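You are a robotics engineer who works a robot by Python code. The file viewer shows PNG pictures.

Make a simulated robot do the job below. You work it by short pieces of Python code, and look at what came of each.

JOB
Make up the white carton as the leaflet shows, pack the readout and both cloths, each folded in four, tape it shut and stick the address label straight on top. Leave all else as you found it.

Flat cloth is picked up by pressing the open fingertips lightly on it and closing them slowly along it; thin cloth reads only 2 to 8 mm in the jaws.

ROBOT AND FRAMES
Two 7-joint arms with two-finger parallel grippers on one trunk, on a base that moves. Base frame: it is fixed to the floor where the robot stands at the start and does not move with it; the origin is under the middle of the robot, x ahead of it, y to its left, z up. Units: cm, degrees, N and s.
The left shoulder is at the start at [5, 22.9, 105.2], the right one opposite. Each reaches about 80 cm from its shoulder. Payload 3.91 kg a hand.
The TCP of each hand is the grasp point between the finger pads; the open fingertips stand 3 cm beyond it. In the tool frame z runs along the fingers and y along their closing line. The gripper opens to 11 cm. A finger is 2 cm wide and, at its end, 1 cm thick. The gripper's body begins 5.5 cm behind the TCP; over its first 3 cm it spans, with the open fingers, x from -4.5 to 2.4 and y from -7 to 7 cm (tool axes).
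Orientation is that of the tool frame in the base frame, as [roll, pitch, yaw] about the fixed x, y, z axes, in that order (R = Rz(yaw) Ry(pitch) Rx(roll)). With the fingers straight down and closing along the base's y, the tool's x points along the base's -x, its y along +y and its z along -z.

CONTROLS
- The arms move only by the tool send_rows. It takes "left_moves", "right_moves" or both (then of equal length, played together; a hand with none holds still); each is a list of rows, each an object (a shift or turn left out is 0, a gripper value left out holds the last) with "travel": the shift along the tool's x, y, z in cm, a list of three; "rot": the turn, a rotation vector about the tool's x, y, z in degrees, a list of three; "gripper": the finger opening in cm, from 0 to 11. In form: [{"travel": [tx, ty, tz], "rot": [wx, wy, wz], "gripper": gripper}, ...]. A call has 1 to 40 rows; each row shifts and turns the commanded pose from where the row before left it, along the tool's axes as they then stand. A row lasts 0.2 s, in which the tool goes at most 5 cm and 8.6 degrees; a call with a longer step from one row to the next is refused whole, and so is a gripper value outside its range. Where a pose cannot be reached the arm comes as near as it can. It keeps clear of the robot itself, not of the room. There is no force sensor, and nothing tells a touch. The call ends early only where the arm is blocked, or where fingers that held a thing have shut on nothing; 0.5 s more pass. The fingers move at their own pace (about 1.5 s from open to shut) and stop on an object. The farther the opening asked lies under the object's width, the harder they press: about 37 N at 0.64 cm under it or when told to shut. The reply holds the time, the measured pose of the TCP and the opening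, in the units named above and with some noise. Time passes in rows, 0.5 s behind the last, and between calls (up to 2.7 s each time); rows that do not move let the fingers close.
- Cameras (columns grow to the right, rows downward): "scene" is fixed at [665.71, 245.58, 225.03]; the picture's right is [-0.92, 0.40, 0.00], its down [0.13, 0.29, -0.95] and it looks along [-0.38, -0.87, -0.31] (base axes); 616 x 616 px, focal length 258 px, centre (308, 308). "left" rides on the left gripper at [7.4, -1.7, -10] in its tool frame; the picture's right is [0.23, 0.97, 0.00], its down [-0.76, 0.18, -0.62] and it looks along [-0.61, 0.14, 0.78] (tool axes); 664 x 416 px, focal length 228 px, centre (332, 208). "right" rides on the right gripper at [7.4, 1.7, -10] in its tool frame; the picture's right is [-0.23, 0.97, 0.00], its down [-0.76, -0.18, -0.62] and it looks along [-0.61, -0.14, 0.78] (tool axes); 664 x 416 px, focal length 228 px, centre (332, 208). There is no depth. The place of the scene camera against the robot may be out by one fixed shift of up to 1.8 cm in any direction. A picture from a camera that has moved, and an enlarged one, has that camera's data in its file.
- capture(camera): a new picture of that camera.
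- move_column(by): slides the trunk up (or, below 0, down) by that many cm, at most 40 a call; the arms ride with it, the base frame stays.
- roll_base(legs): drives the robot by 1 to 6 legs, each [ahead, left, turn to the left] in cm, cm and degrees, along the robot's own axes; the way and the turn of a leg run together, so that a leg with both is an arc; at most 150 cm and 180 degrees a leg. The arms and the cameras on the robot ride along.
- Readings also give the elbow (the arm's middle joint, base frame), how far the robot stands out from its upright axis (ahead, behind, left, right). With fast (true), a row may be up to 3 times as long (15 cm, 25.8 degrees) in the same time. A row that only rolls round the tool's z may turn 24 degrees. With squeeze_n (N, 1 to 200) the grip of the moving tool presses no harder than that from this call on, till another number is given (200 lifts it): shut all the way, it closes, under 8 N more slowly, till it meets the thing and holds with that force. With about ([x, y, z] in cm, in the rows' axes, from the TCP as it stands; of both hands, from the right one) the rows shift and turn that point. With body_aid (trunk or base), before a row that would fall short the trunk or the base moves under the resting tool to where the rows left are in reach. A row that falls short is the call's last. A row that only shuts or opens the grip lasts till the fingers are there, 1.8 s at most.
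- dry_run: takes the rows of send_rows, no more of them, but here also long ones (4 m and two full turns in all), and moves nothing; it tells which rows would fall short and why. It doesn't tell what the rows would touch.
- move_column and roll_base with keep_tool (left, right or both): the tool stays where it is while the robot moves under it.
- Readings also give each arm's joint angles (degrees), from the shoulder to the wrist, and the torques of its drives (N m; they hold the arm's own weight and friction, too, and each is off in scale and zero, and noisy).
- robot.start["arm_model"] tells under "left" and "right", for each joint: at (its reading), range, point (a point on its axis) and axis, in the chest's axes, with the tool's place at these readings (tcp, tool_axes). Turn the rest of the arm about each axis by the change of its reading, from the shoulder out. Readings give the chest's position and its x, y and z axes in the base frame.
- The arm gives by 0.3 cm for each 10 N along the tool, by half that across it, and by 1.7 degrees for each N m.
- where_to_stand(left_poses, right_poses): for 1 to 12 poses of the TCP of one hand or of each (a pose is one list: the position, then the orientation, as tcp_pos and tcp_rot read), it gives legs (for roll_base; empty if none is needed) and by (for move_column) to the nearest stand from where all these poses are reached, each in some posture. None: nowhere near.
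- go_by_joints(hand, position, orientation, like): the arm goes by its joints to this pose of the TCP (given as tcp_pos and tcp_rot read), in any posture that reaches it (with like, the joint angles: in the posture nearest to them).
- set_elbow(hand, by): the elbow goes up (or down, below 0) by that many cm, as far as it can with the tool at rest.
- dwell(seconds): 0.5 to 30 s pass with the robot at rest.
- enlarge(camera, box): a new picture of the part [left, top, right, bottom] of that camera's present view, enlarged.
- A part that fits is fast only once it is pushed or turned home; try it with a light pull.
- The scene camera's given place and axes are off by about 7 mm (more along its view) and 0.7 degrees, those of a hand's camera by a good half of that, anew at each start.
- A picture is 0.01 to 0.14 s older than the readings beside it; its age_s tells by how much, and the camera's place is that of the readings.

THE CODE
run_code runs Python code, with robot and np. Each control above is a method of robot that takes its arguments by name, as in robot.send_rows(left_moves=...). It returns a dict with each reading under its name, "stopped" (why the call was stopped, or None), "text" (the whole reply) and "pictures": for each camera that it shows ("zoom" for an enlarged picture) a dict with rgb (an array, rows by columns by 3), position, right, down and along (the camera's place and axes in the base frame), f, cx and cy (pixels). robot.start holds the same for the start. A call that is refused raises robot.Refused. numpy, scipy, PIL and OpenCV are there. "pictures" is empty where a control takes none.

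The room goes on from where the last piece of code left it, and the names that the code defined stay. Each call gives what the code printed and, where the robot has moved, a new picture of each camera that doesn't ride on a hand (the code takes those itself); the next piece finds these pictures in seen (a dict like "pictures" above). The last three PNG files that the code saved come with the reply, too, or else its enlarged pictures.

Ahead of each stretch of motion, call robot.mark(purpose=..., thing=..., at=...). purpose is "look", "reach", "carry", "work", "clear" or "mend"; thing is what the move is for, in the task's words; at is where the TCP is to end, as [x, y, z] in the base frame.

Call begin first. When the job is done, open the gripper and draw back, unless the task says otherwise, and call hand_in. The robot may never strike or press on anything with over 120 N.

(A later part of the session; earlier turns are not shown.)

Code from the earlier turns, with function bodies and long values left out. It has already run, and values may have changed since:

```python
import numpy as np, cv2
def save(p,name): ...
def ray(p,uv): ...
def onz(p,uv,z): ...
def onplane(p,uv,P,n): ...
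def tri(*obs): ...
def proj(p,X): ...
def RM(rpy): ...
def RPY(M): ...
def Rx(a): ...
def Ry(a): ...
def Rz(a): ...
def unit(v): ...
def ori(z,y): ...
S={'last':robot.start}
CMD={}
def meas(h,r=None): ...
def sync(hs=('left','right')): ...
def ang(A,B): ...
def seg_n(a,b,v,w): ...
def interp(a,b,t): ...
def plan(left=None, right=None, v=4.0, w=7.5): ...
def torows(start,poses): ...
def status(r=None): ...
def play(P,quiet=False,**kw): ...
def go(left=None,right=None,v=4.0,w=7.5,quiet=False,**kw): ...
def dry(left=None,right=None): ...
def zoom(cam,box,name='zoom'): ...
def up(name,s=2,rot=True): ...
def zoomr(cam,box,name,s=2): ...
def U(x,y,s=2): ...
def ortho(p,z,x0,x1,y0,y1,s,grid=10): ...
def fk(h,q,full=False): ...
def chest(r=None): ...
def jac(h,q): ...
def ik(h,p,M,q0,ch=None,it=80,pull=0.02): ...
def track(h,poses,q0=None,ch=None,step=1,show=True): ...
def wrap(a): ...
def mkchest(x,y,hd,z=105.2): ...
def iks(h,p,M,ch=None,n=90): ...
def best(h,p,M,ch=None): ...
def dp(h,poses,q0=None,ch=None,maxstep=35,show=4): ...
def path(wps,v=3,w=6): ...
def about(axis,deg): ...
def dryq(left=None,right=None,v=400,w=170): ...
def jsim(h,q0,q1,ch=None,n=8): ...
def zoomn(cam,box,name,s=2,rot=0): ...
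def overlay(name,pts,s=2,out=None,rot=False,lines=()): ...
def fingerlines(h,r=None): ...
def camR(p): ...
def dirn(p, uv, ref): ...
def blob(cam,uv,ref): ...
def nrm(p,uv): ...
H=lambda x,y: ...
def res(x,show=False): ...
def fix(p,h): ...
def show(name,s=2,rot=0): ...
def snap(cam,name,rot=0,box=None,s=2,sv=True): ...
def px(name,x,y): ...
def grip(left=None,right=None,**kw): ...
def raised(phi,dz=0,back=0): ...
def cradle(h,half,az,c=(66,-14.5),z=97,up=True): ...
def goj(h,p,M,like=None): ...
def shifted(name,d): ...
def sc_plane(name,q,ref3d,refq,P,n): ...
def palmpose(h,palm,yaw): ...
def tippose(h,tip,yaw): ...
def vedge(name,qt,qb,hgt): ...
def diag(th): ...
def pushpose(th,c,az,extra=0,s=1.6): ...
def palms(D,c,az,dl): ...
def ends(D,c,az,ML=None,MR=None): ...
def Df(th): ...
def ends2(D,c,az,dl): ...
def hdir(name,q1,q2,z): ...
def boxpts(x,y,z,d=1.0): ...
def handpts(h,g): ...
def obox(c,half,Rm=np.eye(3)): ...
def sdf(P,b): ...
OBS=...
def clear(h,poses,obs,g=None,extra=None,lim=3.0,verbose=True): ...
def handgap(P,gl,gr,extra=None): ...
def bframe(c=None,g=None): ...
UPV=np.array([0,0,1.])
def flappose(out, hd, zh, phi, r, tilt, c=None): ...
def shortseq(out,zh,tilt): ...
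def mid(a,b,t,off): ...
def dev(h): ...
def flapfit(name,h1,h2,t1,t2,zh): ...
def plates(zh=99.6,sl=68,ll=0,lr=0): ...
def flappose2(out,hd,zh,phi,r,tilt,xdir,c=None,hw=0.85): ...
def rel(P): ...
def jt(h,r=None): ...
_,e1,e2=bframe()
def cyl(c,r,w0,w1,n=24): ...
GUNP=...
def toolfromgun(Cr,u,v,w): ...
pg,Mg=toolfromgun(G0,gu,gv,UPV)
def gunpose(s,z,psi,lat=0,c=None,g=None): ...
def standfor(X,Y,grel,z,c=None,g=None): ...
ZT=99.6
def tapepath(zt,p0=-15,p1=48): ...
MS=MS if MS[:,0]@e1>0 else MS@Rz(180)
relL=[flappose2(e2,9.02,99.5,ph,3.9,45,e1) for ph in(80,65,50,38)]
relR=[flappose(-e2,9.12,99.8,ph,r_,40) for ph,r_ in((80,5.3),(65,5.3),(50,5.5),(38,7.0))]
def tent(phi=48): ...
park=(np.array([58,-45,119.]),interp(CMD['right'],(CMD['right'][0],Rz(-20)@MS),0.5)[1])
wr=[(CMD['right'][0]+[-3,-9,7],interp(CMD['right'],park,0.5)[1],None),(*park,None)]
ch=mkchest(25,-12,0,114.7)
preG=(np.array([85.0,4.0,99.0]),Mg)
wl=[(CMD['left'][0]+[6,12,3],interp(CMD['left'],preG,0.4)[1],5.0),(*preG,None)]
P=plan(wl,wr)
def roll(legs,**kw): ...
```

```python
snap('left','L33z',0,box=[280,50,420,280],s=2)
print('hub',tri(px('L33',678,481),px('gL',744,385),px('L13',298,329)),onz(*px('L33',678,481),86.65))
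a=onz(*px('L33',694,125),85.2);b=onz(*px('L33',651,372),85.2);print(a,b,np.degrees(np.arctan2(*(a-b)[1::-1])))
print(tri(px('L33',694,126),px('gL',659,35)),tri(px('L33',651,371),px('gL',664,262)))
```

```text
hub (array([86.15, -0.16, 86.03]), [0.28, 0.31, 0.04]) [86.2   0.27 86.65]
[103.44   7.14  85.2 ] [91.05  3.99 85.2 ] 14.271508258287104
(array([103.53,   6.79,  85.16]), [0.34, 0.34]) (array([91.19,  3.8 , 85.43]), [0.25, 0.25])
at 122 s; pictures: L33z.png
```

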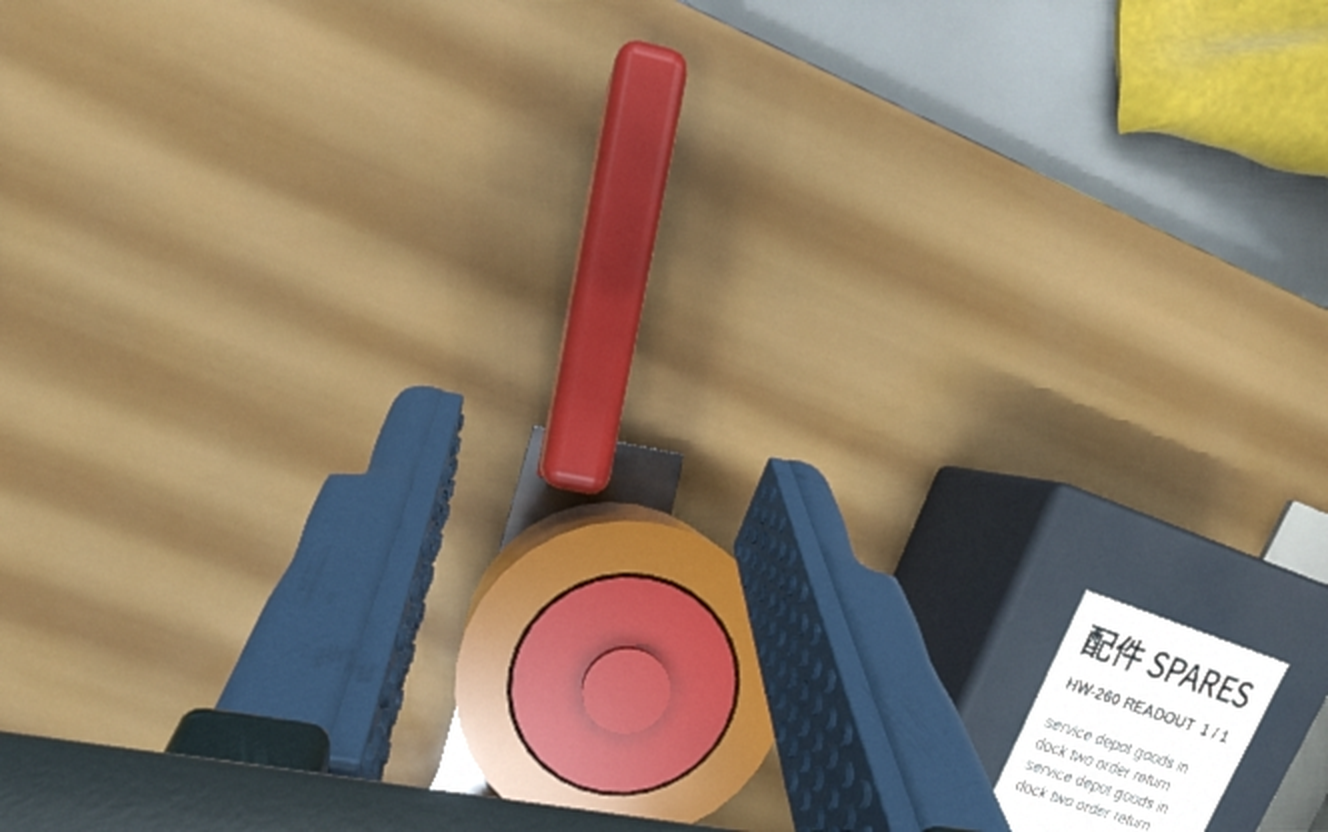

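```python
GU=14.2;gu=Rz(GU)@[1,0,0];gv=Rz(GU)@[0,-1,0]
G0=np.array([91.05,3.99,83.6])-16.25*gu-3.35*gv;GRIP=np.array([20.3,3.35,0.7]);print(G0)
pg,Mg=toolfromgun(G0,gu,gv,UPV);print(pg)
go([(pg+[-1.2,-0.3,5.0],Mg,None,3.0)])
snap('left','L34',0,box=[220,0,480,270])
```

```text
[74.47  3.25 83.6 ]
[94.98  4.98 84.3 ]
left [93.89  4.7  89.25] [179.9 -26.7  14.4] open 5.04 | off cmd [ 0.11  0.02 -0.05] 0.3 | q [95.7, 14.0, -125.0, 51.6, -87.2, 51.0, 57.3] elbow [60.4, 15.41, 116.51]
right [ 63.87 -44.54 119.04] [-172.9   19.8  -15.3] open 5.96 | off cmd [ 0.06 -0.01 -0.03] 0.0 | q [133.6, 56.7, -110.3, 87.6, 133.8, -115.1, -125.3] elbow [44.0, -61.22, 126.92]
t 123.0 base [24.95, -13.43, 0.2] chest [24.99, -13.45, 114.63] stopped None
at 123 s; pictures: scene, L34.png
```

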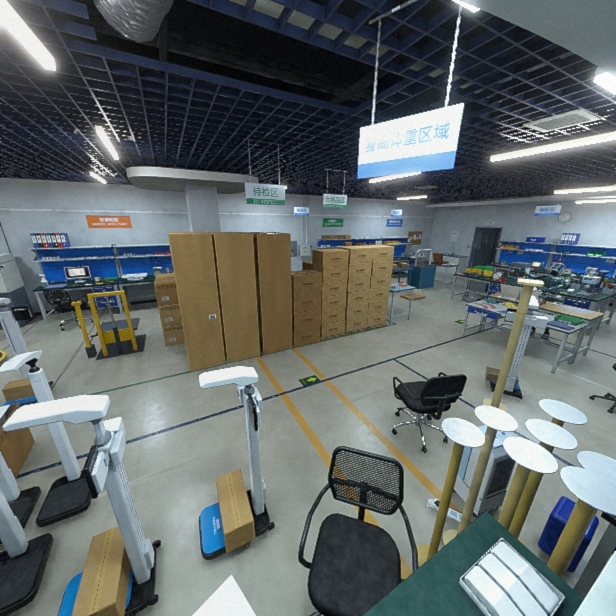

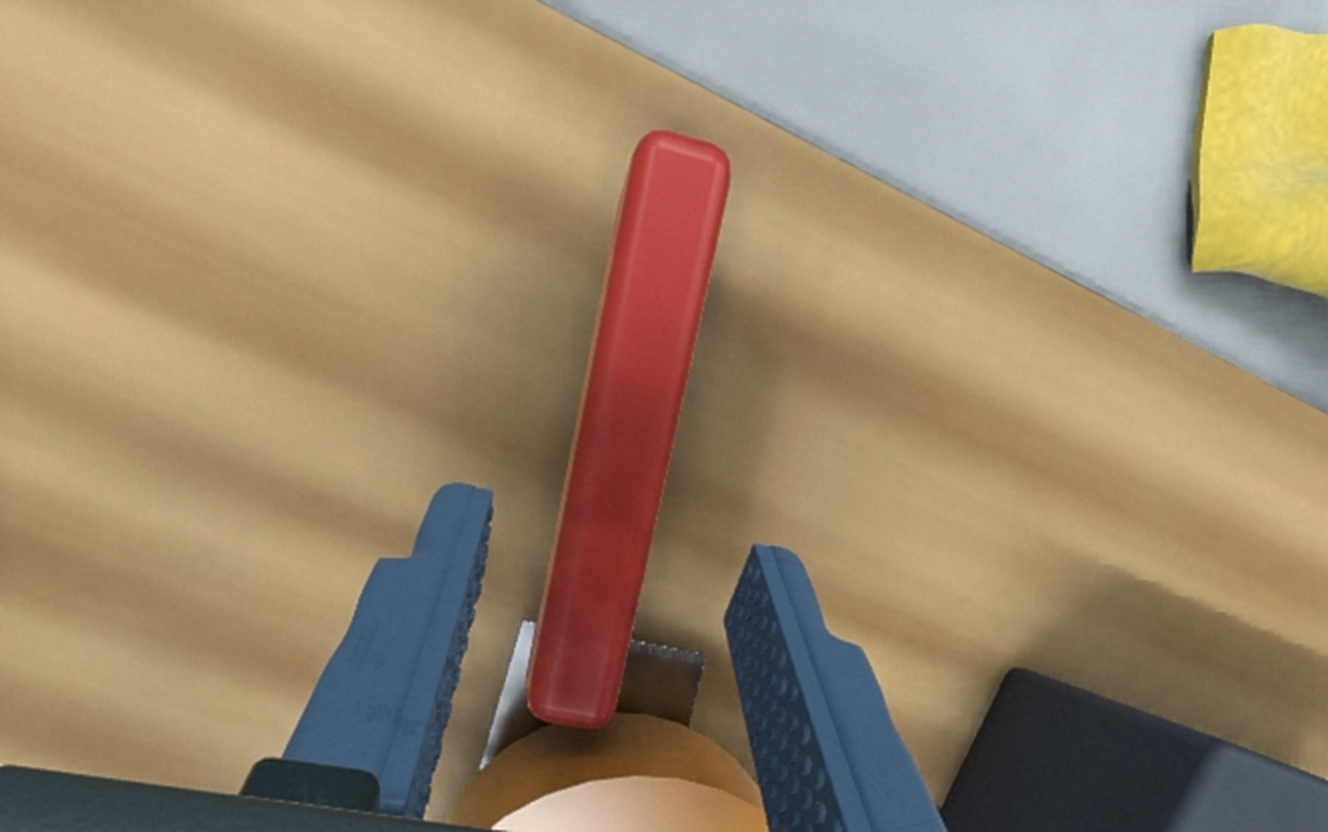

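```python
a,ra=tri(px('L33z',654,49),px('L34',686,143));b,rb=tri(px('L33z',574,476),px('L34',570,708));print(a,ra,b,rb,np.linalg.norm(a-b))
print('plate corners',tri(px('L33z',534,426),px('L34',522,621)),tri(px('L33z',683,455),px('L34',705,655)))
for z in(85.0,85.3,85.6): print(z,np.linalg.norm(onz(*px('L34',686,143),z)-onz(*px('L34',570,708),z)),np.linalg.norm(onz(*px('L33z',654,49),z)-onz(*px('L33z',574,476),z)))
a=onz(*px('L34',686,143),85.3);b=onz(*px('L34',570,708),85.3);print(a,b,np.degrees(np.arctan2(*(a-b)[1::-1])),(a-G0)@gv,(b-G0)@gv,(b-G0)@gu)
```

```text
[103.68   7.11  84.45] [0.02, 0.02] [91.44  4.12 84.23] [0.01, 0.01] 12.605012793618076
plate corners (array([92.29,  5.83, 80.5 ]), [0.02, 0.02]) (array([93.59,  0.36, 80.34]), [0.0, 0.0])
85.0 12.123436892533043 12.314476685452982
85.3 11.892940616587541 12.170630624663337
85.6 11.662444340642026 12.026784563873694
[103.28   7.13  85.3 ] [91.73  4.31 85.3 ] 13.712899440129856 3.306228009047929 3.205121290551593 16.983066889725887
at 123 s; pictures: none, as the robot has not moved
```

```python
def circ(name,pts,z):
    P=np.array([onz(*px(name,*q),z)[:2] for q in pts]);A=np.c_[2*P,np.ones(len(P))];s=np.linalg.lstsq(A,(P**2).sum(1),rcond=None)[0];return s[:2],np.sqrt(s[2]+s[:2]@s[:2])
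print('gL',circ('gL',[(641,388),(847,398),(742,299),(748,485)],86.1))
for z in(85.3,85.7,86.1,86.5): print(z,circ('L33z',[(509,683),(739,683),(622,574),(625,794)],z))
print('roller',circ('gL2',[(488,520),(670,510),(578,418),(578,613)],86.2))
```

```text
gL (array([86.2 , -0.45]), np.float64(3.705513989564033))
85.3 (array([85.91, -0.11]), np.float64(3.7779416958302408))
85.7 (array([86.02, -0.  ]), np.float64(3.7184058018574446))
86.1 (array([86.13,  0.11]), np.float64(3.6588699078845655))
86.5 (array([86.24,  0.21]), np.float64(3.5993340139124834))
roller (array([74.6 ,  2.95]), np.float64(1.1909548784104451))
at 123 s; pictures: none, as the robot has not moved
```

```python
GU=13.7;gu=Rz(GU)@[1,0,0];gv=Rz(GU)@[0,-1,0]
G0=np.array([91.55,4.2,83.05])-16.9*gu-3.2*gv;GRIP=np.array([20.4,3.2,0.85])
pg,Mg=toolfromgun(G0,gu,gv,UPV);print(G0,pg)
go([(pg-[0.08,0,0],Mg,None,1.5)])
grip(left=0,squeeze_n=200)
snap('left','L35',0)
```

```text
[74.37  3.31 83.05] [94.95  5.03 83.9 ]
left [94.98  4.98 83.86] [-179.9  -26.8   13.6] open 5.04 | off cmd [ 0.11 -0.05 -0.04] 0.2 | q [87.2, 10.0, -123.9, 40.0, -86.8, 47.4, 51.7] elbow [60.68, 13.2, 111.99]
right [ 63.88 -44.55 119.04] [-172.9   19.8  -15.3] open 5.96 | off cmd [ 0.07 -0.02 -0.03] 0.0 | q [133.6, 56.7, -110.3, 87.6, 133.8, -115.1, -125.3] elbow [44.0, -61.22, 126.92]
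t 124.2 base [24.95, -13.43, 0.2] chest [25.0, -13.46, 114.63] stopped None
left [94.87  4.99 83.85] [-180.   -26.8   13.6] open 2.18 | off cmd [-0.   -0.04 -0.05] 0.2 | q [87.4, 10.2, -124.0, 40.6, -86.9, 47.2, 52.0] elbow [60.7, 13.41, 112.11]
right [ 63.87 -44.55 119.04] [-172.9   19.9  -15.3] open 5.96 | off cmd [ 0.06 -0.02 -0.03] 0.1 | q [133.5, 56.7, -110.3, 87.6, 133.8, -115.1, -125.3] elbow [44.0, -61.22, 126.92]
t 125.2 base [24.95, -13.44, 0.2] chest [24.98, -13.46, 114.63] stopped None
at 125 s; pictures: scene, L35.png
```

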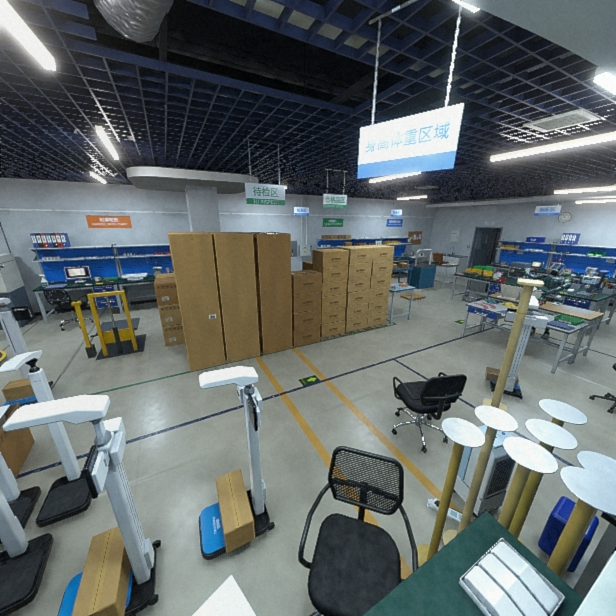

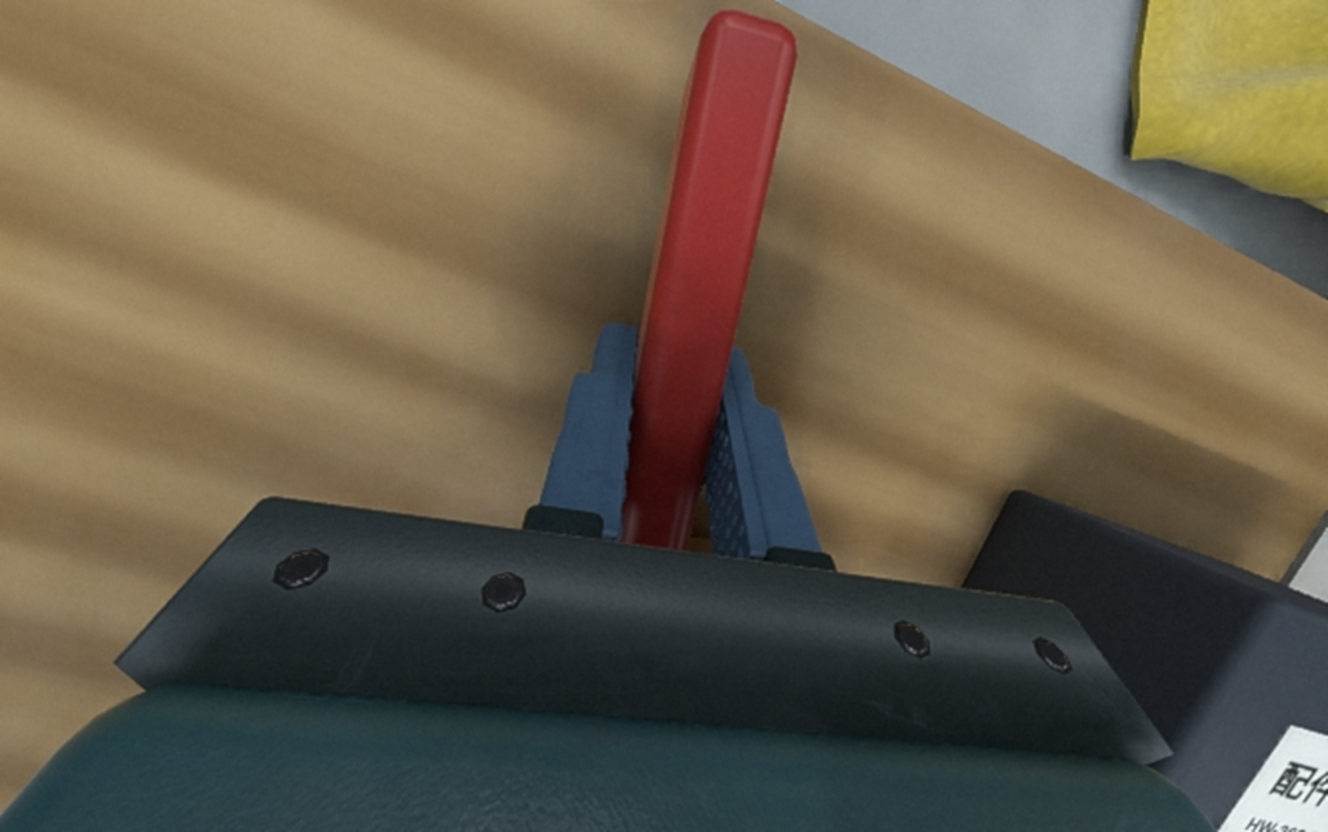

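```python
GUN_HOME=(CMD['left'][0].copy(),CMD['left'][1].copy());GUN_Q=S['last']['left_joint angles'];GUN_CH=chest()
GUNT={k:((G0+P@np.stack([gu,gv,UPV],1).T)-pg)@Mg for k,P in GUNP.items()}
BC=np.array([66.1,-18.7,0]);BG=38.0;_,e1,e2=bframe()
OB2={k:v for k,v in OBS.items() if k!='gun'}
chT=standfor(51,-3,21,114.6);print(chT[0],np.degrees(np.arctan2(chT[1][1,0],chT[1][0,0])))
def torobot(pose,chA,chB):
    # a pose wanted at stand chB, expressed where it is while the robot stands at chA
    Rr=chA[1]@chB[1].T;return chA[0]+Rr@(pose[0]-chB[0]),Rr@pose[1]
readyT=gunpose(-3,101,5,lat=20);ready=torobot(readyT,chest(),chT);print(readyT[0],ready[0])
wl=[(pg+[-1,0.5,5],Mg,None,2.0),(*mid((pg,Mg),ready,0.35,[0,3,10]),None),(*ready,None)]
P=plan(wl,w=6);clear('left',P['left'][2:],dict(OB2,**tent(45)),extra=GUNT)
dryq(wl)
o=dp('left',P['left'],S['last']['left_joint angles'],None,show=6)
o2=dp('left',path([readyT,gunpose(-14,104,-5,lat=10),gunpose(-16,100,-12)]+tapepath(ZT,-12)),o[-1][0],chT,show=5)
best('right',BC+4*e1+UPV*103,MS,chT)
```

```text
[ 16.45 -30.74 114.6 ] 17.0
[ 49.79  -4.98 121.6 ] [ 64.37   1.49 121.63]
left clearance all > 3 of 21
DRY: every row is in reach
left way found, least margin 12
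   0 [95.  5. 86.] [  88.   13. -117.   45.  -94.   51.   54.] [ 60.  15. 113.] 30
   6 [88.  6. 99.] [  90.   44.  -92.   91. -119.   53.   62.] [ 54.  30. 114.] 45
   12 [ 80.   6. 110.] [  71.   65.  -64.  117. -123.   34.   52.] [ 44.  37. 111.] 27
   18 [ 70.   3. 117.] [  50.   75.  -48.  129. -138.   -2.   58.] [ 38.  39. 110.] 15
   22 [ 64.   1. 122.] [  45.   75.  -45.  132. -132.  -24.   45.] [ 38.  39. 109.] 12
left no posture at 4 [ 46.2 -16.2 123.2]
right [ 69.3 -16.2 103. ] 
  q6+1 n=26 margin 29 q=[ 107.    6. -107.   61.  -68.   86.   32.] elbow=[ 57. -44. 123.] ez[111,131]
  q6-1 n=26 margin 25 q=[ 104.    6.  -99.   61.  106.  -90. -147.] elbow=[ 57. -44. 122.] ez[111,131]
at 125 s; pictures: scene
```

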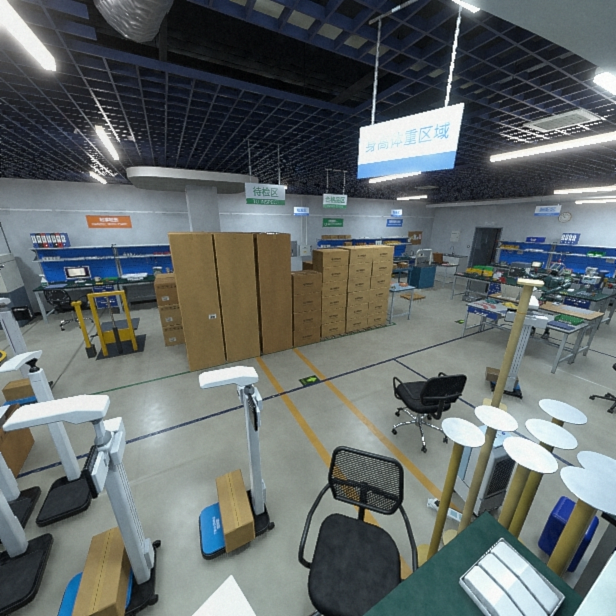

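```python
def fam(h,p,M,ch,lim=8):
    Q,E,mg=iks(h,p,M,ch,n=36);k=np.argsort(E[:,2]);El=(E-ch[0])@ch[1]
    for i in k:
        if mg[i]>lim: print('    ',np.round(Q[i]),'elbow rel',np.round(El[i]),'z',round(E[i,2]),round(mg[i]))
for z in(114.6,):
  for X,Y,gr in((52,-4,21),):
    ch=standfor(X,Y,gr,z)
    for k,q in enumerate([gunpose(-14.3,94,-12),gunpose(-3,100.8,10),gunpose(14.3,94,48)]):
        print(k,'wrist rel',(q[0]-19*q[1][:,2]-ch[0])@ch[1]);fam('left',*q,ch,6)
```

```text
0 wrist rel [27.07  5.47 -9.75]
     [ 15.   5. -45. 129.  63. -24. 134.] elbow rel [ 14.  24. -30.] z 85 15
     [  15.    5.  -45.  129. -117.   24.  -46.] elbow rel [ 14.  24. -30.] z 85 15
     [ 21.  11. -50. 129.  54. -16. 148.] elbow rel [ 17.  27. -28.] z 86 15
     [  21.   11.  -50.  129. -126.   16.  -32.] elbow rel [ 17.  27. -28.] z 86 15
     [  29.   16.  -56.  129. -154.   10.    1.] elbow rel [ 20.  30. -26.] z 89 10
     [ 37.  21. -63. 129. 153.  10.  58.] elbow rel [ 23.  32. -23.] z 91 11
     [  37.   21.  -63.  129.  -27.  -10. -122.] elbow rel [ 23.  32. -23.] z 91 15
     [ 46.  24. -71. 129. -54. -16. -90.] elbow rel [ 26.  34. -20.] z 95 15
     [ 46.  24. -71. 129. 126.  16.  90.] elbow rel [ 26.  34. -20.] z 95 15
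     [ 55.  26. -80. 129. -63. -24. -76.] elbow rel [ 29.  35. -16.] z 99 15
     [ 55.  26. -80. 129. 117.  24. 104.] elbow rel [ 29.  35. -16.] z 99 15
     [ 65.  27. -89. 129. 113.  32. 112.] elbow rel [ 31.  35. -12.] z 103 15
     [ 65.  27. -89. 129. -67. -32. -68.] elbow rel [ 31.  35. -12.] z 103 15
     [ 75.  26. -98. 129. 113.  40. 118.] elbow rel [33. 35. -8.] z 107 15
     [ 75.  26. -98. 129. -67. -40. -62.] elbow rel [33. 35. -8.] z 107 15
     [  85.   25. -107.  129.  -67.  -49.  -57.] elbow rel [34. 34. -3.] z 111 15
     [  85.   25. -107.  129.  113.   49.  123.] elbow rel [34. 34. -3.] z 111 15
     [  94.   21. -115.  129.  114.   57.  128.] elbow rel [35. 33.  1.] z 116 15
     [  94.   21. -115.  129.  -66.  -57.  -52.] elbow rel [35. 33.  1.] z 116 15
     [ 102.   17. -122.  129.  116.   66.  132.] elbow rel [35. 30.  5.] z 120 15
     [ 102.   17. -122.  129.  -64.  -66.  -48.] elbow rel [35. 30.  5.] z 120 15
     [ 109.   12. -129.  129.  -61.  -74.  -43.] elbow rel [34. 28.  9.] z 124 15
     [ 109.   12. -129.  129.  119.   74.  137.] elbow rel [34. 28.  9.] z 124 15
     [ 116.    6. -134.  129.  -58.  -82.  -39.] elbow rel [33. 25. 12.] z 127 13
     [ 116.    6. -134.  129.  122.   82.  141.] elbow rel [33. 25. 12.] z 127 13
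     [ 122.   -0. -139.  129.  125.   89.  146.] elbow rel [32. 21. 15.] z 130 8
     [ 122.   -0. -139.  129.  -55.  -89.  -34.] elbow rel [32. 21. 15.] z 130 8
1 wrist rel [41.79 11.13 -1.65]
     [ 34.  -7. -17. 109.  71. -40. 154.] elbow rel [ 24.  19. -24.] z 90 16
     [  34.   -7.  -17.  109. -109.   40.  -26.] elbow rel [ 24.  19. -24.] z 90 16
     [  32.  -15.  -11.  109. -111.   48.  -30.] elbow rel [ 22.  15. -24.] z 90 8
     [ 32. -15. -11. 109.  69. -48. 150.] elbow rel [ 22.  15. -24.] z 90 8
     [  37.    1.  -23.  109. -106.   32.  -22.] elbow rel [ 25.  22. -24.] z 91 24
     [ 37.   1. -23. 109.  74. -32. 158.] elbow rel [ 25.  22. -24.] z 91 14
     [ 40.   8. -29. 109.  75. -24. 162.] elbow rel [ 26.  26. -23.] z 92 10
     [  40.    8.  -29.  109. -105.   24.  -18.] elbow rel [ 26.  26. -23.] z 92 31
     [  44.   15.  -36.  109. -105.   16.  -12.] elbow rel [ 27.  30. -21.] z 94 35
     [  50.   21.  -43.  109. -110.    9.   -0.] elbow rel [ 28.  33. -18.] z 97 35
     [  56.   26.  -52.  109.    0.   -3. -105.] elbow rel [ 29.  35. -15.] z 100 35
     [ 64.  31. -62. 109. 110.   9. 151.] elbow rel [ 30.  37. -11.] z 103 21
     [ 64.  31. -62. 109. -70.  -9. -29.] elbow rel [ 30.  37. -11.] z 103 35
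     [ 73.  34. -72. 109. -75. -16. -18.] elbow rel [31. 38. -7.] z 107 35
     [ 73.  34. -72. 109. 105.  16. 162.] elbow rel [31. 38. -7.] z 107 10
     [ 82.  35. -84. 109. -75. -24. -12.] elbow rel [31. 39. -3.] z 111 35
     [ 92.  35. -95. 109. -74. -32.  -7.] elbow rel [31. 39.  1.] z 115 35
     [ 101.   34. -107.  109.  -71.  -40.   -3.] elbow rel [31. 39.  5.] z 119 35
     [ 110.   31. -117.  109.  -69.  -48.    1.] elbow rel [31. 37.  9.] z 123 30
     [ 118.   27. -127.  109.  -66.  -56.    5.] elbow rel [31. 35. 12.] z 127 20
     [ 125.   21. -136.  109.  -62.  -63.   10.] elbow rel [30. 33. 15.] z 130 11
2 wrist rel [ 65.15  20.09 -10.34]
     [ 75.  -3.   2.  11. 115. -50. 120.] elbow rel [35. 21. -6.] z 108 9
     [ 75.  -3.   2.  11. -65.  50. -60.] elbow rel [35. 21. -6.] z 108 9
     [ 75.  -2.  -8.  11. -55.  49. -61.] elbow rel [35. 22. -6.] z 108 9
     [ 75.  -2.  -8.  11. 125. -49. 119.] elbow rel [35. 22. -6.] z 108 9
     [ 75.  -4.  12.  11. 104. -51. 121.] elbow rel [35. 21. -6.] z 108 9
     [ 75.  -4.  12.  11. -76.  51. -59.] elbow rel [35. 21. -6.] z 108 9
     [ 75.  -1. -18.  11. 136. -48. 119.] elbow rel [35. 22. -6.] z 108 9
     [ 75.  -1. -18.  11. -44.  48. -61.] elbow rel [35. 22. -6.] z 108 9
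     [ 75.  -5.  22.  11. -86.  52. -59.] elbow rel [35. 21. -6.] z 108 9
     [ 75.  -5.  22.  11.  94. -52. 121.] elbow rel [35. 21. -6.] z 108 9
     [ 75.   0. -28.  11. -34.  48. -62.] elbow rel [35. 22. -6.] z 108 9
     [ 75.   0. -28.  11. 146. -48. 118.] elbow rel [35. 22. -6.] z 108 9
     [ 75.  -6.  32.  11.  84. -53. 121.] elbow rel [35. 21. -6.] z 108 9
     [ 75.  -6.  32.  11. -96.  53. -59.] elbow rel [35. 21. -6.] z 108 9
     [ 76.   1. -38.  11. 157. -47. 116.] elbow rel [35. 22. -6.] z 109 7
     [ 76.   1. -38.  11. -23.  47. -64.] elbow rel [35. 22. -6.] z 109 9
     [  76.   -6.   42.   11. -105.   54.  -60.] elbow rel [35. 21. -6.] z 109 9
     [ 76.  -6.  42.  11.  75. -54. 120.] elbow rel [35. 21. -6.] z 109 9
     [ 76.   2. -48.  11. -12.  47. -65.] elbow rel [35. 22. -6.] z 109 9
     [  77.   -7.   52.   11. -115.   55.  -60.] elbow rel [35. 21. -6.] z 109 9
     [ 77.  -7.  52.  11.  65. -55. 120.] elbow rel [35. 21. -6.] z 109 9
     [ 77.   2. -58.  11.  -1.  47. -66.] elbow rel [36. 22. -6.] z 109 9
     [ 78.  -8.  62.  11.  55. -56. 119.] elbow rel [35. 21. -6.] z 109 9
     [  78.   -8.   62.   11. -125.   56.  -61.] elbow rel [35. 21. -6.] z 109 9
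     [ 78.   3. -68.  11.  10.  47. -68.] elbow rel [36. 22. -6.] z 109 9
     [ 78.  -8.  72.  11.  46. -57. 119.] elbow rel [35. 20. -6.] z 109 9
     [  78.   -8.   72.   11. -134.   57.  -61.] elbow rel [35. 20. -6.] z 109 9
     [ 79.   3. -78.  11.  20.  47. -69.] elbow rel [36. 22. -5.] z 109 9
     [  79.   -8.   82.   11. -144.   57.  -62.] elbow rel [35. 20. -5.] z 109 9
     [ 79.  -8.  82.  11.  36. -57. 118.] elbow rel [35. 20. -5.] z 109 9
     [  80.    3.  -88.   11. -149.  -48.  110.] elbow rel [36. 23. -5.] z 109 9
     [ 80.   3. -88.  11.  31.  48. -70.] elbow rel [36. 23. -5.] z 109 9
     [  80.   -8.   92.   11. -153.   58.  -63.] elbow rel [36. 20. -5.] z 109 9
     [ 80.  -8.  92.  11.  27. -58. 117.] elbow rel [36. 20. -5.] z 109 9
     [  81.    3.  -98.   11. -138.  -48.  109.] elbow rel [36. 22. -5.] z 109 9
     [ 81.   3. -98.  11.  42.  48. -71.] elbow rel [36. 22. -5.] z 109 9
     [ 81.  -8. 102.  11.  18. -58. 116.] elbow rel [36. 20. -5.] z 110 9
     [  82.    3. -108.   11. -128.  -49.  108.] elbow rel [36. 22. -5.] z 110 9
     [  82.    3. -108.   11.   52.   49.  -72.] elbow rel [36. 22. -5.] z 110 9
     [ 82.  -8. 112.  11.   8. -58. 115.] elbow rel [36. 21. -5.] z 110 9
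     [  83.    2. -118.   11.   63.   50.  -73.] elbow rel [36. 22. -5.] z 110 9
     [  83.    2. -118.   11. -117.  -50.  107.] elbow rel [36. 22. -5.] z 110 9
     [ 83.  -7. 122.  11.  -1. -59. 113.] elbow rel [36. 21. -5.] z 110 9
     [  84.    2. -128.   11.   73.   51.  -73.] elbow rel [36. 22. -5.] z 110 9
     [  84.    2. -128.   11. -107.  -51.  107.] elbow rel [36. 22. -5.] z 110 9
     [ 84.  -7. 132.  11. -11. -58. 112.] elbow rel [36. 21. -5.] z 110 9
     [  84.    1. -138.   11.   83.   52.  -74.] elbow rel [36. 22. -5.] z 110 9
     [  84.    1. -138.   11.  -97.  -52.  106.] elbow rel [36. 22. -5.] z 110 9
at 125 s; pictures: none, as the robot has not moved
```

```python
chT=standfor(49.5,-3,22,114.6);print(chT[0])
readyT=gunpose(1,106,5,lat=15);ready=torobot(readyT,chest(),chT);print(readyT[0],ready[0])
wl=[(pg+[-1,0.5,5],Mg,None,2.0),(*mid((pg,Mg),ready,0.35,[0,4,10]),None),(*ready,None)]
P=plan(wl,w=6);clear('left',P['left'][2:],dict(OB2,**tent(45)),extra=GUNT)
dryq(wl)
robot.mark(purpose='carry',thing='tape gun',at=[float(x) for x in readyT[0]])
play({'left':P['left'][:3]})
snap('left','L36',0)
```

```text
[ 17.69 -29.46 114.6 ]
[ 56.02  -6.46 126.6 ] [ 68.14  -1.85 126.63]
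left clearance {('roller', 'lL'): (3.0, 19)} of 21
DRY: every row is in reach
left [94.02  5.56 88.82] [-179.8  -27.3   13.6] open 2.18 | off cmd [ 0.07  0.03 -0.08] 0.3 | q [95.2, 15.1, -124.6, 52.0, -88.7, 50.1, 56.6] elbow [60.31, 15.99, 116.18]
right [ 63.91 -44.53 119.03] [-172.9   19.9  -15.3] open 5.96 | off cmd [ 0.1   0.   -0.04] 0.1 | q [133.6, 56.7, -110.3, 87.6, 133.8, -115.2, -125.3] elbow [44.0, -61.22, 126.92]
t 126.3 base [24.95, -13.43, 0.2] chest [25.03, -13.44, 114.62] stopped None
at 126 s; pictures: scene, L36.png
```

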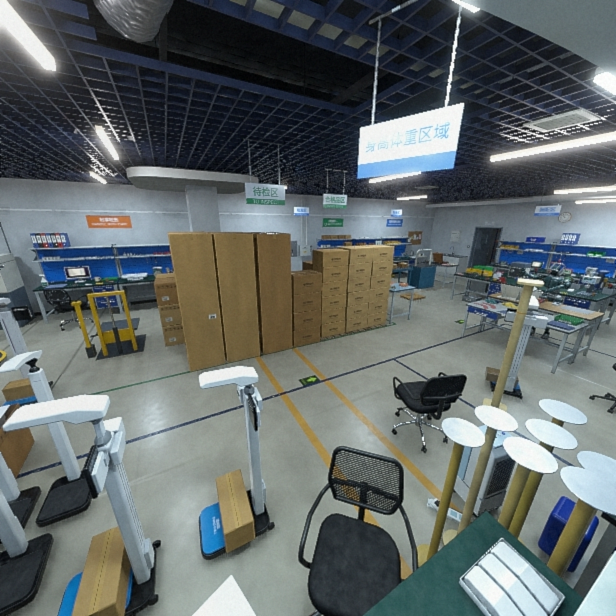

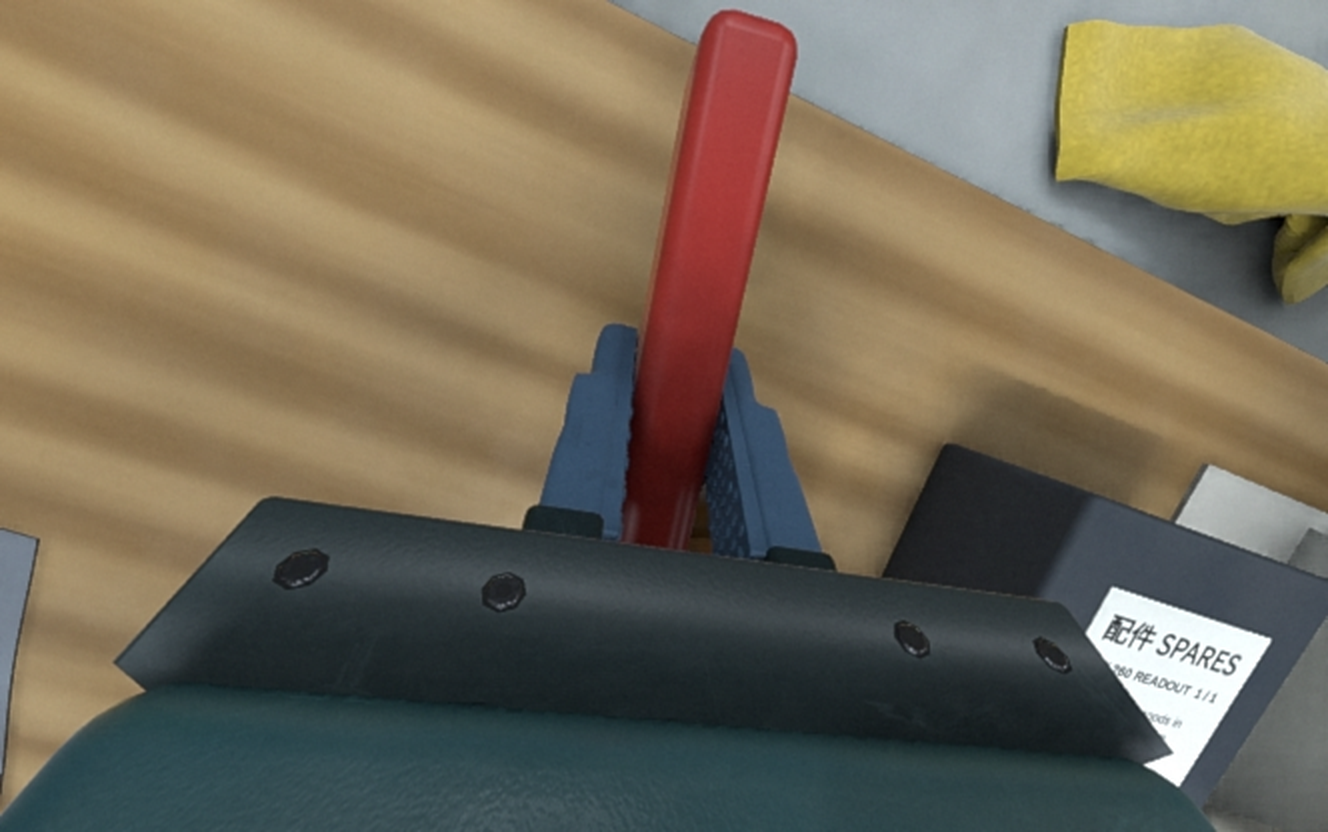

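```python
play({'left':P['left'][3:]})
def legto(ch):
    c0,C=chest();h0=np.arctan2(C[1,0],C[0,0]);h1=np.arctan2(ch[1][1,0],ch[1][0,0]);th=(h1-h0+np.pi)%(2*np.pi)-np.pi
    d=Rz(-np.degrees(h0+th/2))@(ch[0]-c0);k=1 if abs(th)<1e-3 else (th/2)/np.sin(th/2)
    return [d[0]*k,d[1]*k,np.degrees(th)]
lg=legto(chT);print(lg)
roll([lg])
snap('right','R34',0);snap('left','L37',0)
```

```text
left [ 68.23  -1.77 126.63] [ 11.4 -62.4 102. ] open 2.18 | off cmd [ 0.09  0.08 -0.  ] 0.3 | q [57.4, 61.3, -44.7, 125.3, -145.1, -9.2, 60.8] elbow [44.3, 36.0, 107.09]
right [ 63.89 -44.53 119.04] [-172.9   19.9  -15.3] open 5.96 | off cmd [ 0.08  0.   -0.03] 0.1 | q [134.0, 56.6, -110.9, 87.5, 134.0, -115.0, -125.5] elbow [43.99, -61.21, 127.01]
t 130.9 base [24.95, -13.43, 0.2] chest [25.01, -13.45, 114.58] stopped None
[np.float64(-9.518744083085384), np.float64(-14.875945944762387), np.float64(15.908326831006777)]
left [ 56.22  -6.29 126.51] [ 11.5 -62.4 117.8] open 2.18 | off cmd [0. 0. 0.] 0.0 | q [57.3, 61.3, -44.7, 125.3, -145.1, -9.2, 60.7] elbow [22.81, 23.4, 107.11]
right [ 63.78 -48.58 119.03] [-173.    19.9    0.6] open 5.96 | off cmd [0. 0. 0.] 0.0 | q [134.0, 56.6, -110.9, 87.5, 134.0, -115.0, -125.5] elbow [49.19, -70.09, 127.0]
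t 132.9 base [17.51, -29.38, 16.4] chest [17.87, -29.35, 114.57] stopped None
at 133 s; pictures: scene, R34.png, L37.png
```

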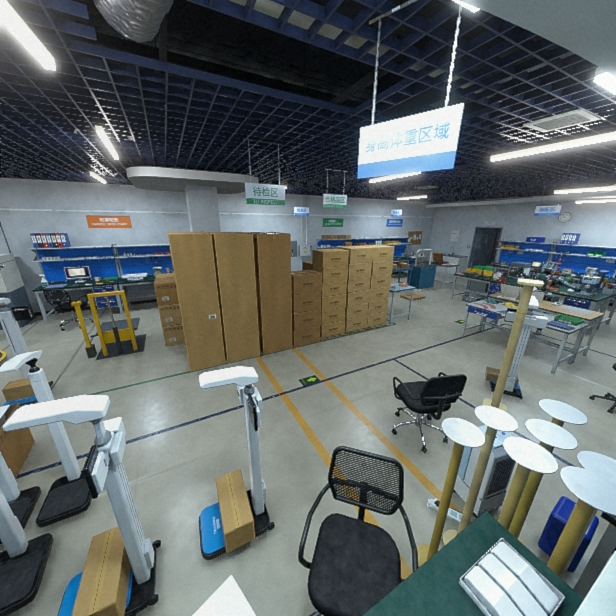

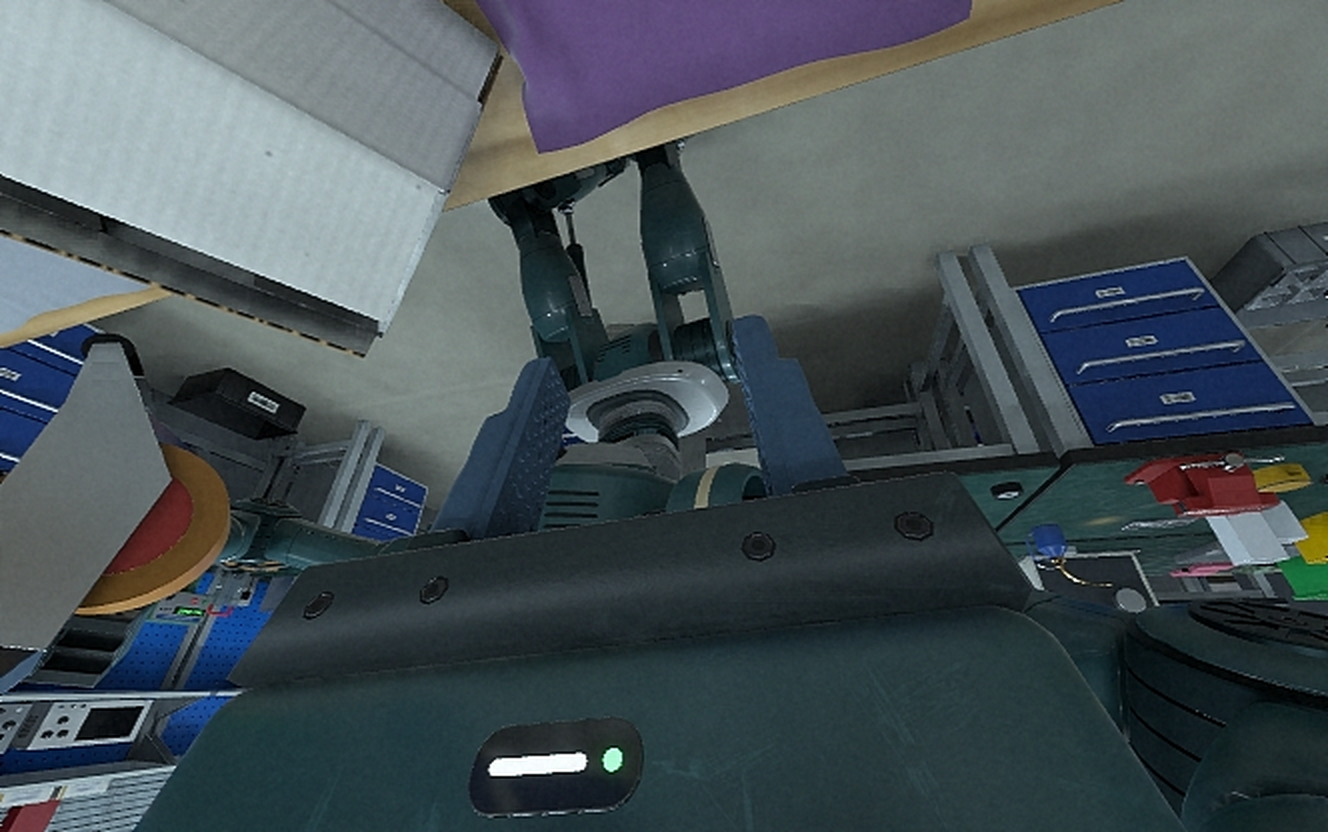

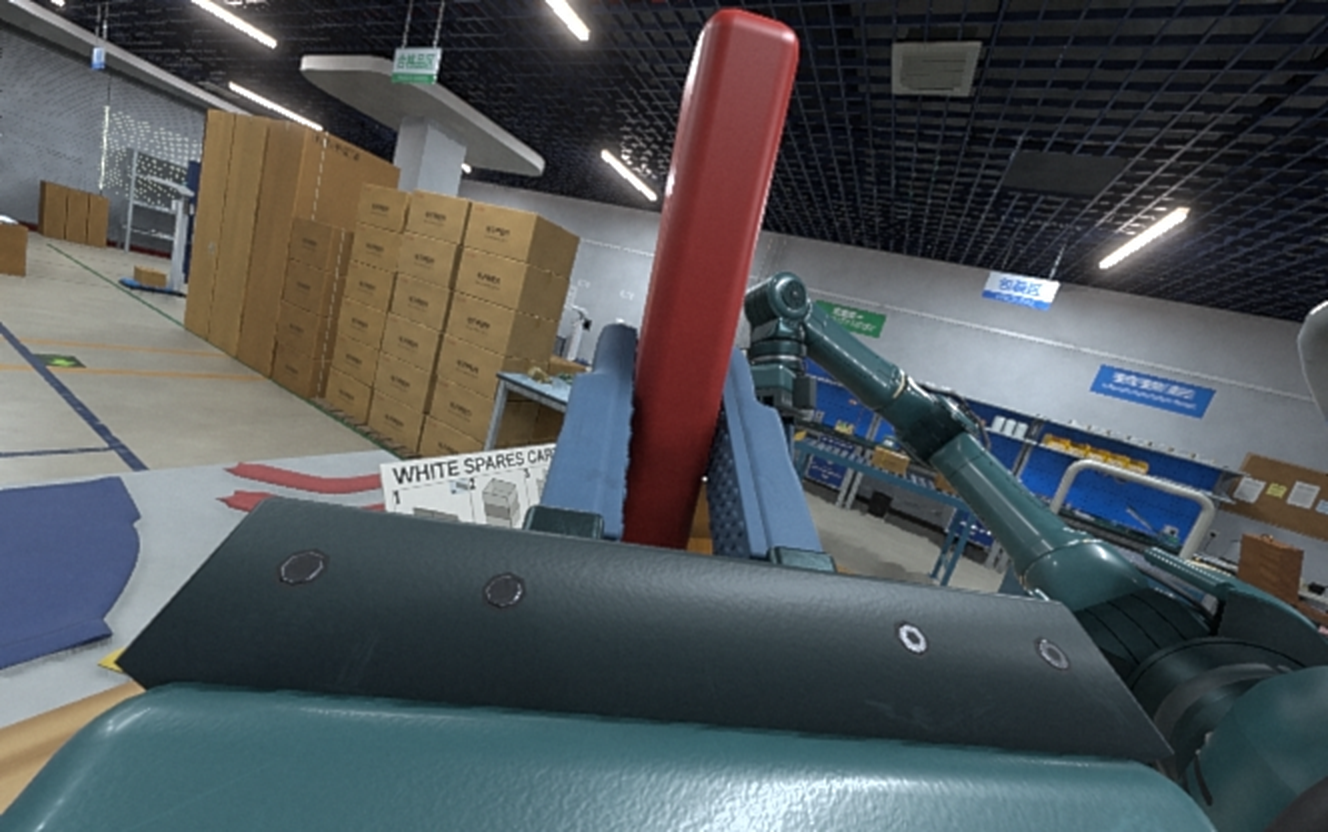

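```python
def gunlines(pose=None):
    p,M=pose or meas('left');Bt=np.stack([gu,gv,UPV],1)
    def T(P): return p+(((G0+np.array(P,float)@Bt.T)-pg)@Mg)@M.T
    an=np.linspace(0,2*np.pi,33);Ls=[]
    for c,r,w in(((0,0),1.19,-2.5),((0,0),1.19,2.6),((10.43,5.89),5.3,-2.4),((10.43,5.89),5.3,2.4)):
        Ls.append(T([[c[0]+r*np.cos(a),c[1]+r*np.sin(a),w] for a in an]))
    Ls.append(T([[1.16,2.48,-2.5],[1.16,2.48,2.6]]));return Ls
def rollerpos(pose=None):
    p,M=pose or meas('left');return p+((G0-pg)@Mg)@M.T
def boxlines(zt=99.7,zb=80.8,fl=None):
    c,a,b=bframe();C=[c+sa*13.08*a+sb*9.17*b for sa,sb in((1,1),(1,-1),(-1,-1),(-1,1),(1,1))]
    Ls=[[q+UPV*zt for q in C],[q+UPV*zb for q in C]]+[[q+UPV*zt,q+UPV*zb] for q in C[:4]]
    if fl:
        for sb in(1,-1):
            f=-sb*b*np.sin(np.radians(fl))+UPV*np.cos(np.radians(fl));h=c+sb*9.02*b+UPV*zt
            Ls.append([h+12.75*a,h+12.75*a+9.05*f,h-12.75*a+9.05*f,h-12.75*a])
    return Ls
snap('right','R34z',0,box=[0,0,330,330]);overlay('R34z',[],lines=gunlines()+boxlines(fl=45));print(rel(rollerpos()))
```

```text
[  1.16  14.97 105.9 ]
at 133 s; pictures: R34z.png
```

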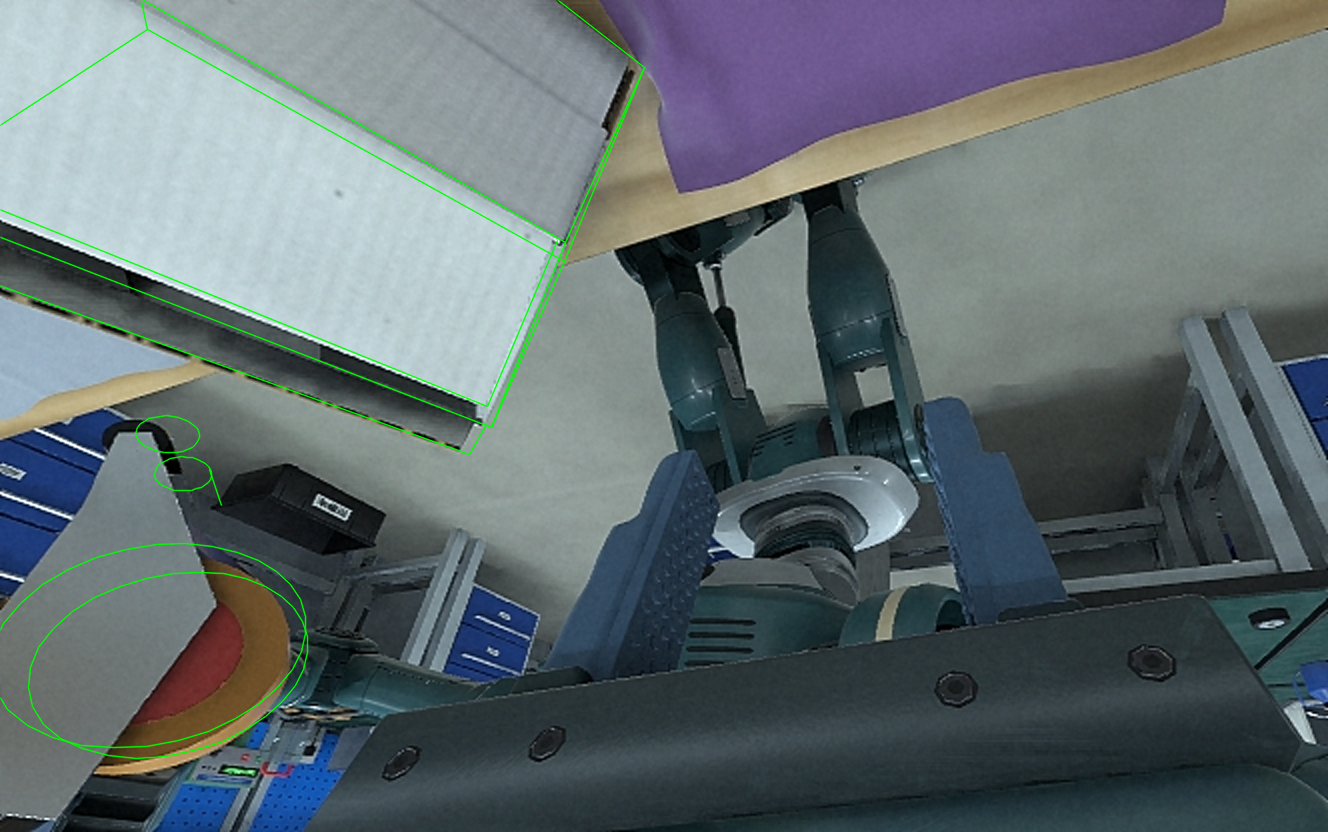

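```python
MS=ori([0,0,-1],np.cross([0,0,-1],e1));print(MS[:,0],e1)
hov=(BC+7*e1+UPV*111.5,MS)
wr=[(hov[0]-8*e2+[0,0,3],interp(CMD['right'],hov,0.75)[1],8.2),(*hov,None)]
P=plan([CMD['left']+(None,)],wr);clear('right',P['right'],dict(OB2,**tent(45)));handgap(P,2.2,8,GUNT)
dryq(None,wr)
robot.mark(purpose='reach',thing='long bottom flaps',at=[float(x) for x in BC+7*e1+UPV*103])
```

```text
[0.79 0.62 0.  ] [0.79 0.62 0.  ]
right clearance {('finger', 'lL'): (2.7, 10), ('finger', 'lR'): (2.7, 10)} of 11
hand to hand (5.6, 10)
DRY: every row is in reach
at 133 s; pictures: scene
```

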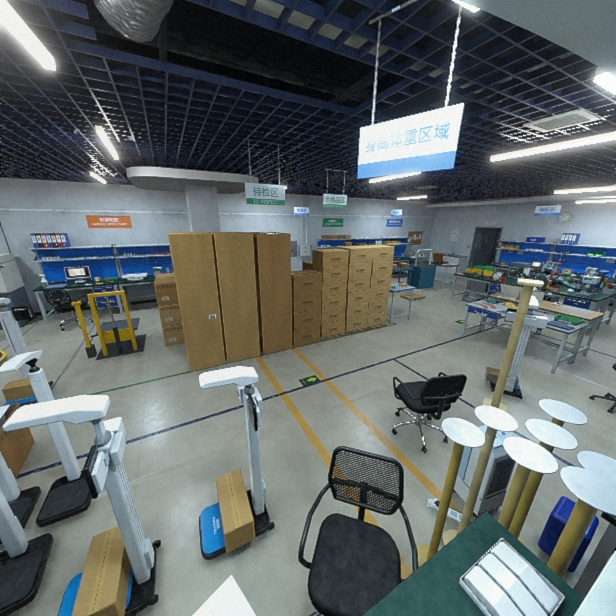

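```python
go(None,wr)
snap('right','R35',0);overlay('R35',[],lines=gunlines()+boxlines(99.85,fl=45))
```

```text
left [ 56.19  -6.36 126.55] [ 11.4 -62.4 117.9] open 2.18 | off cmd [-0.03 -0.07  0.04] 0.0 | q [57.3, 61.3, -44.7, 125.3, -145.1, -9.2, 60.7] elbow [22.81, 23.4, 107.11]
right [ 71.62 -14.44 111.48] [-180.     0.2   38. ] open 8.16 | off cmd [ 0.   -0.05 -0.02] 0.2 | q [114.3, -1.7, -107.1, 45.2, 119.5, -95.4, -157.4] elbow [55.51, -39.5, 126.81]
t 135.7 base [17.49, -29.42, 16.4] chest [17.84, -29.46, 114.59] stopped None
at 136 s; pictures: scene, R35.png
```

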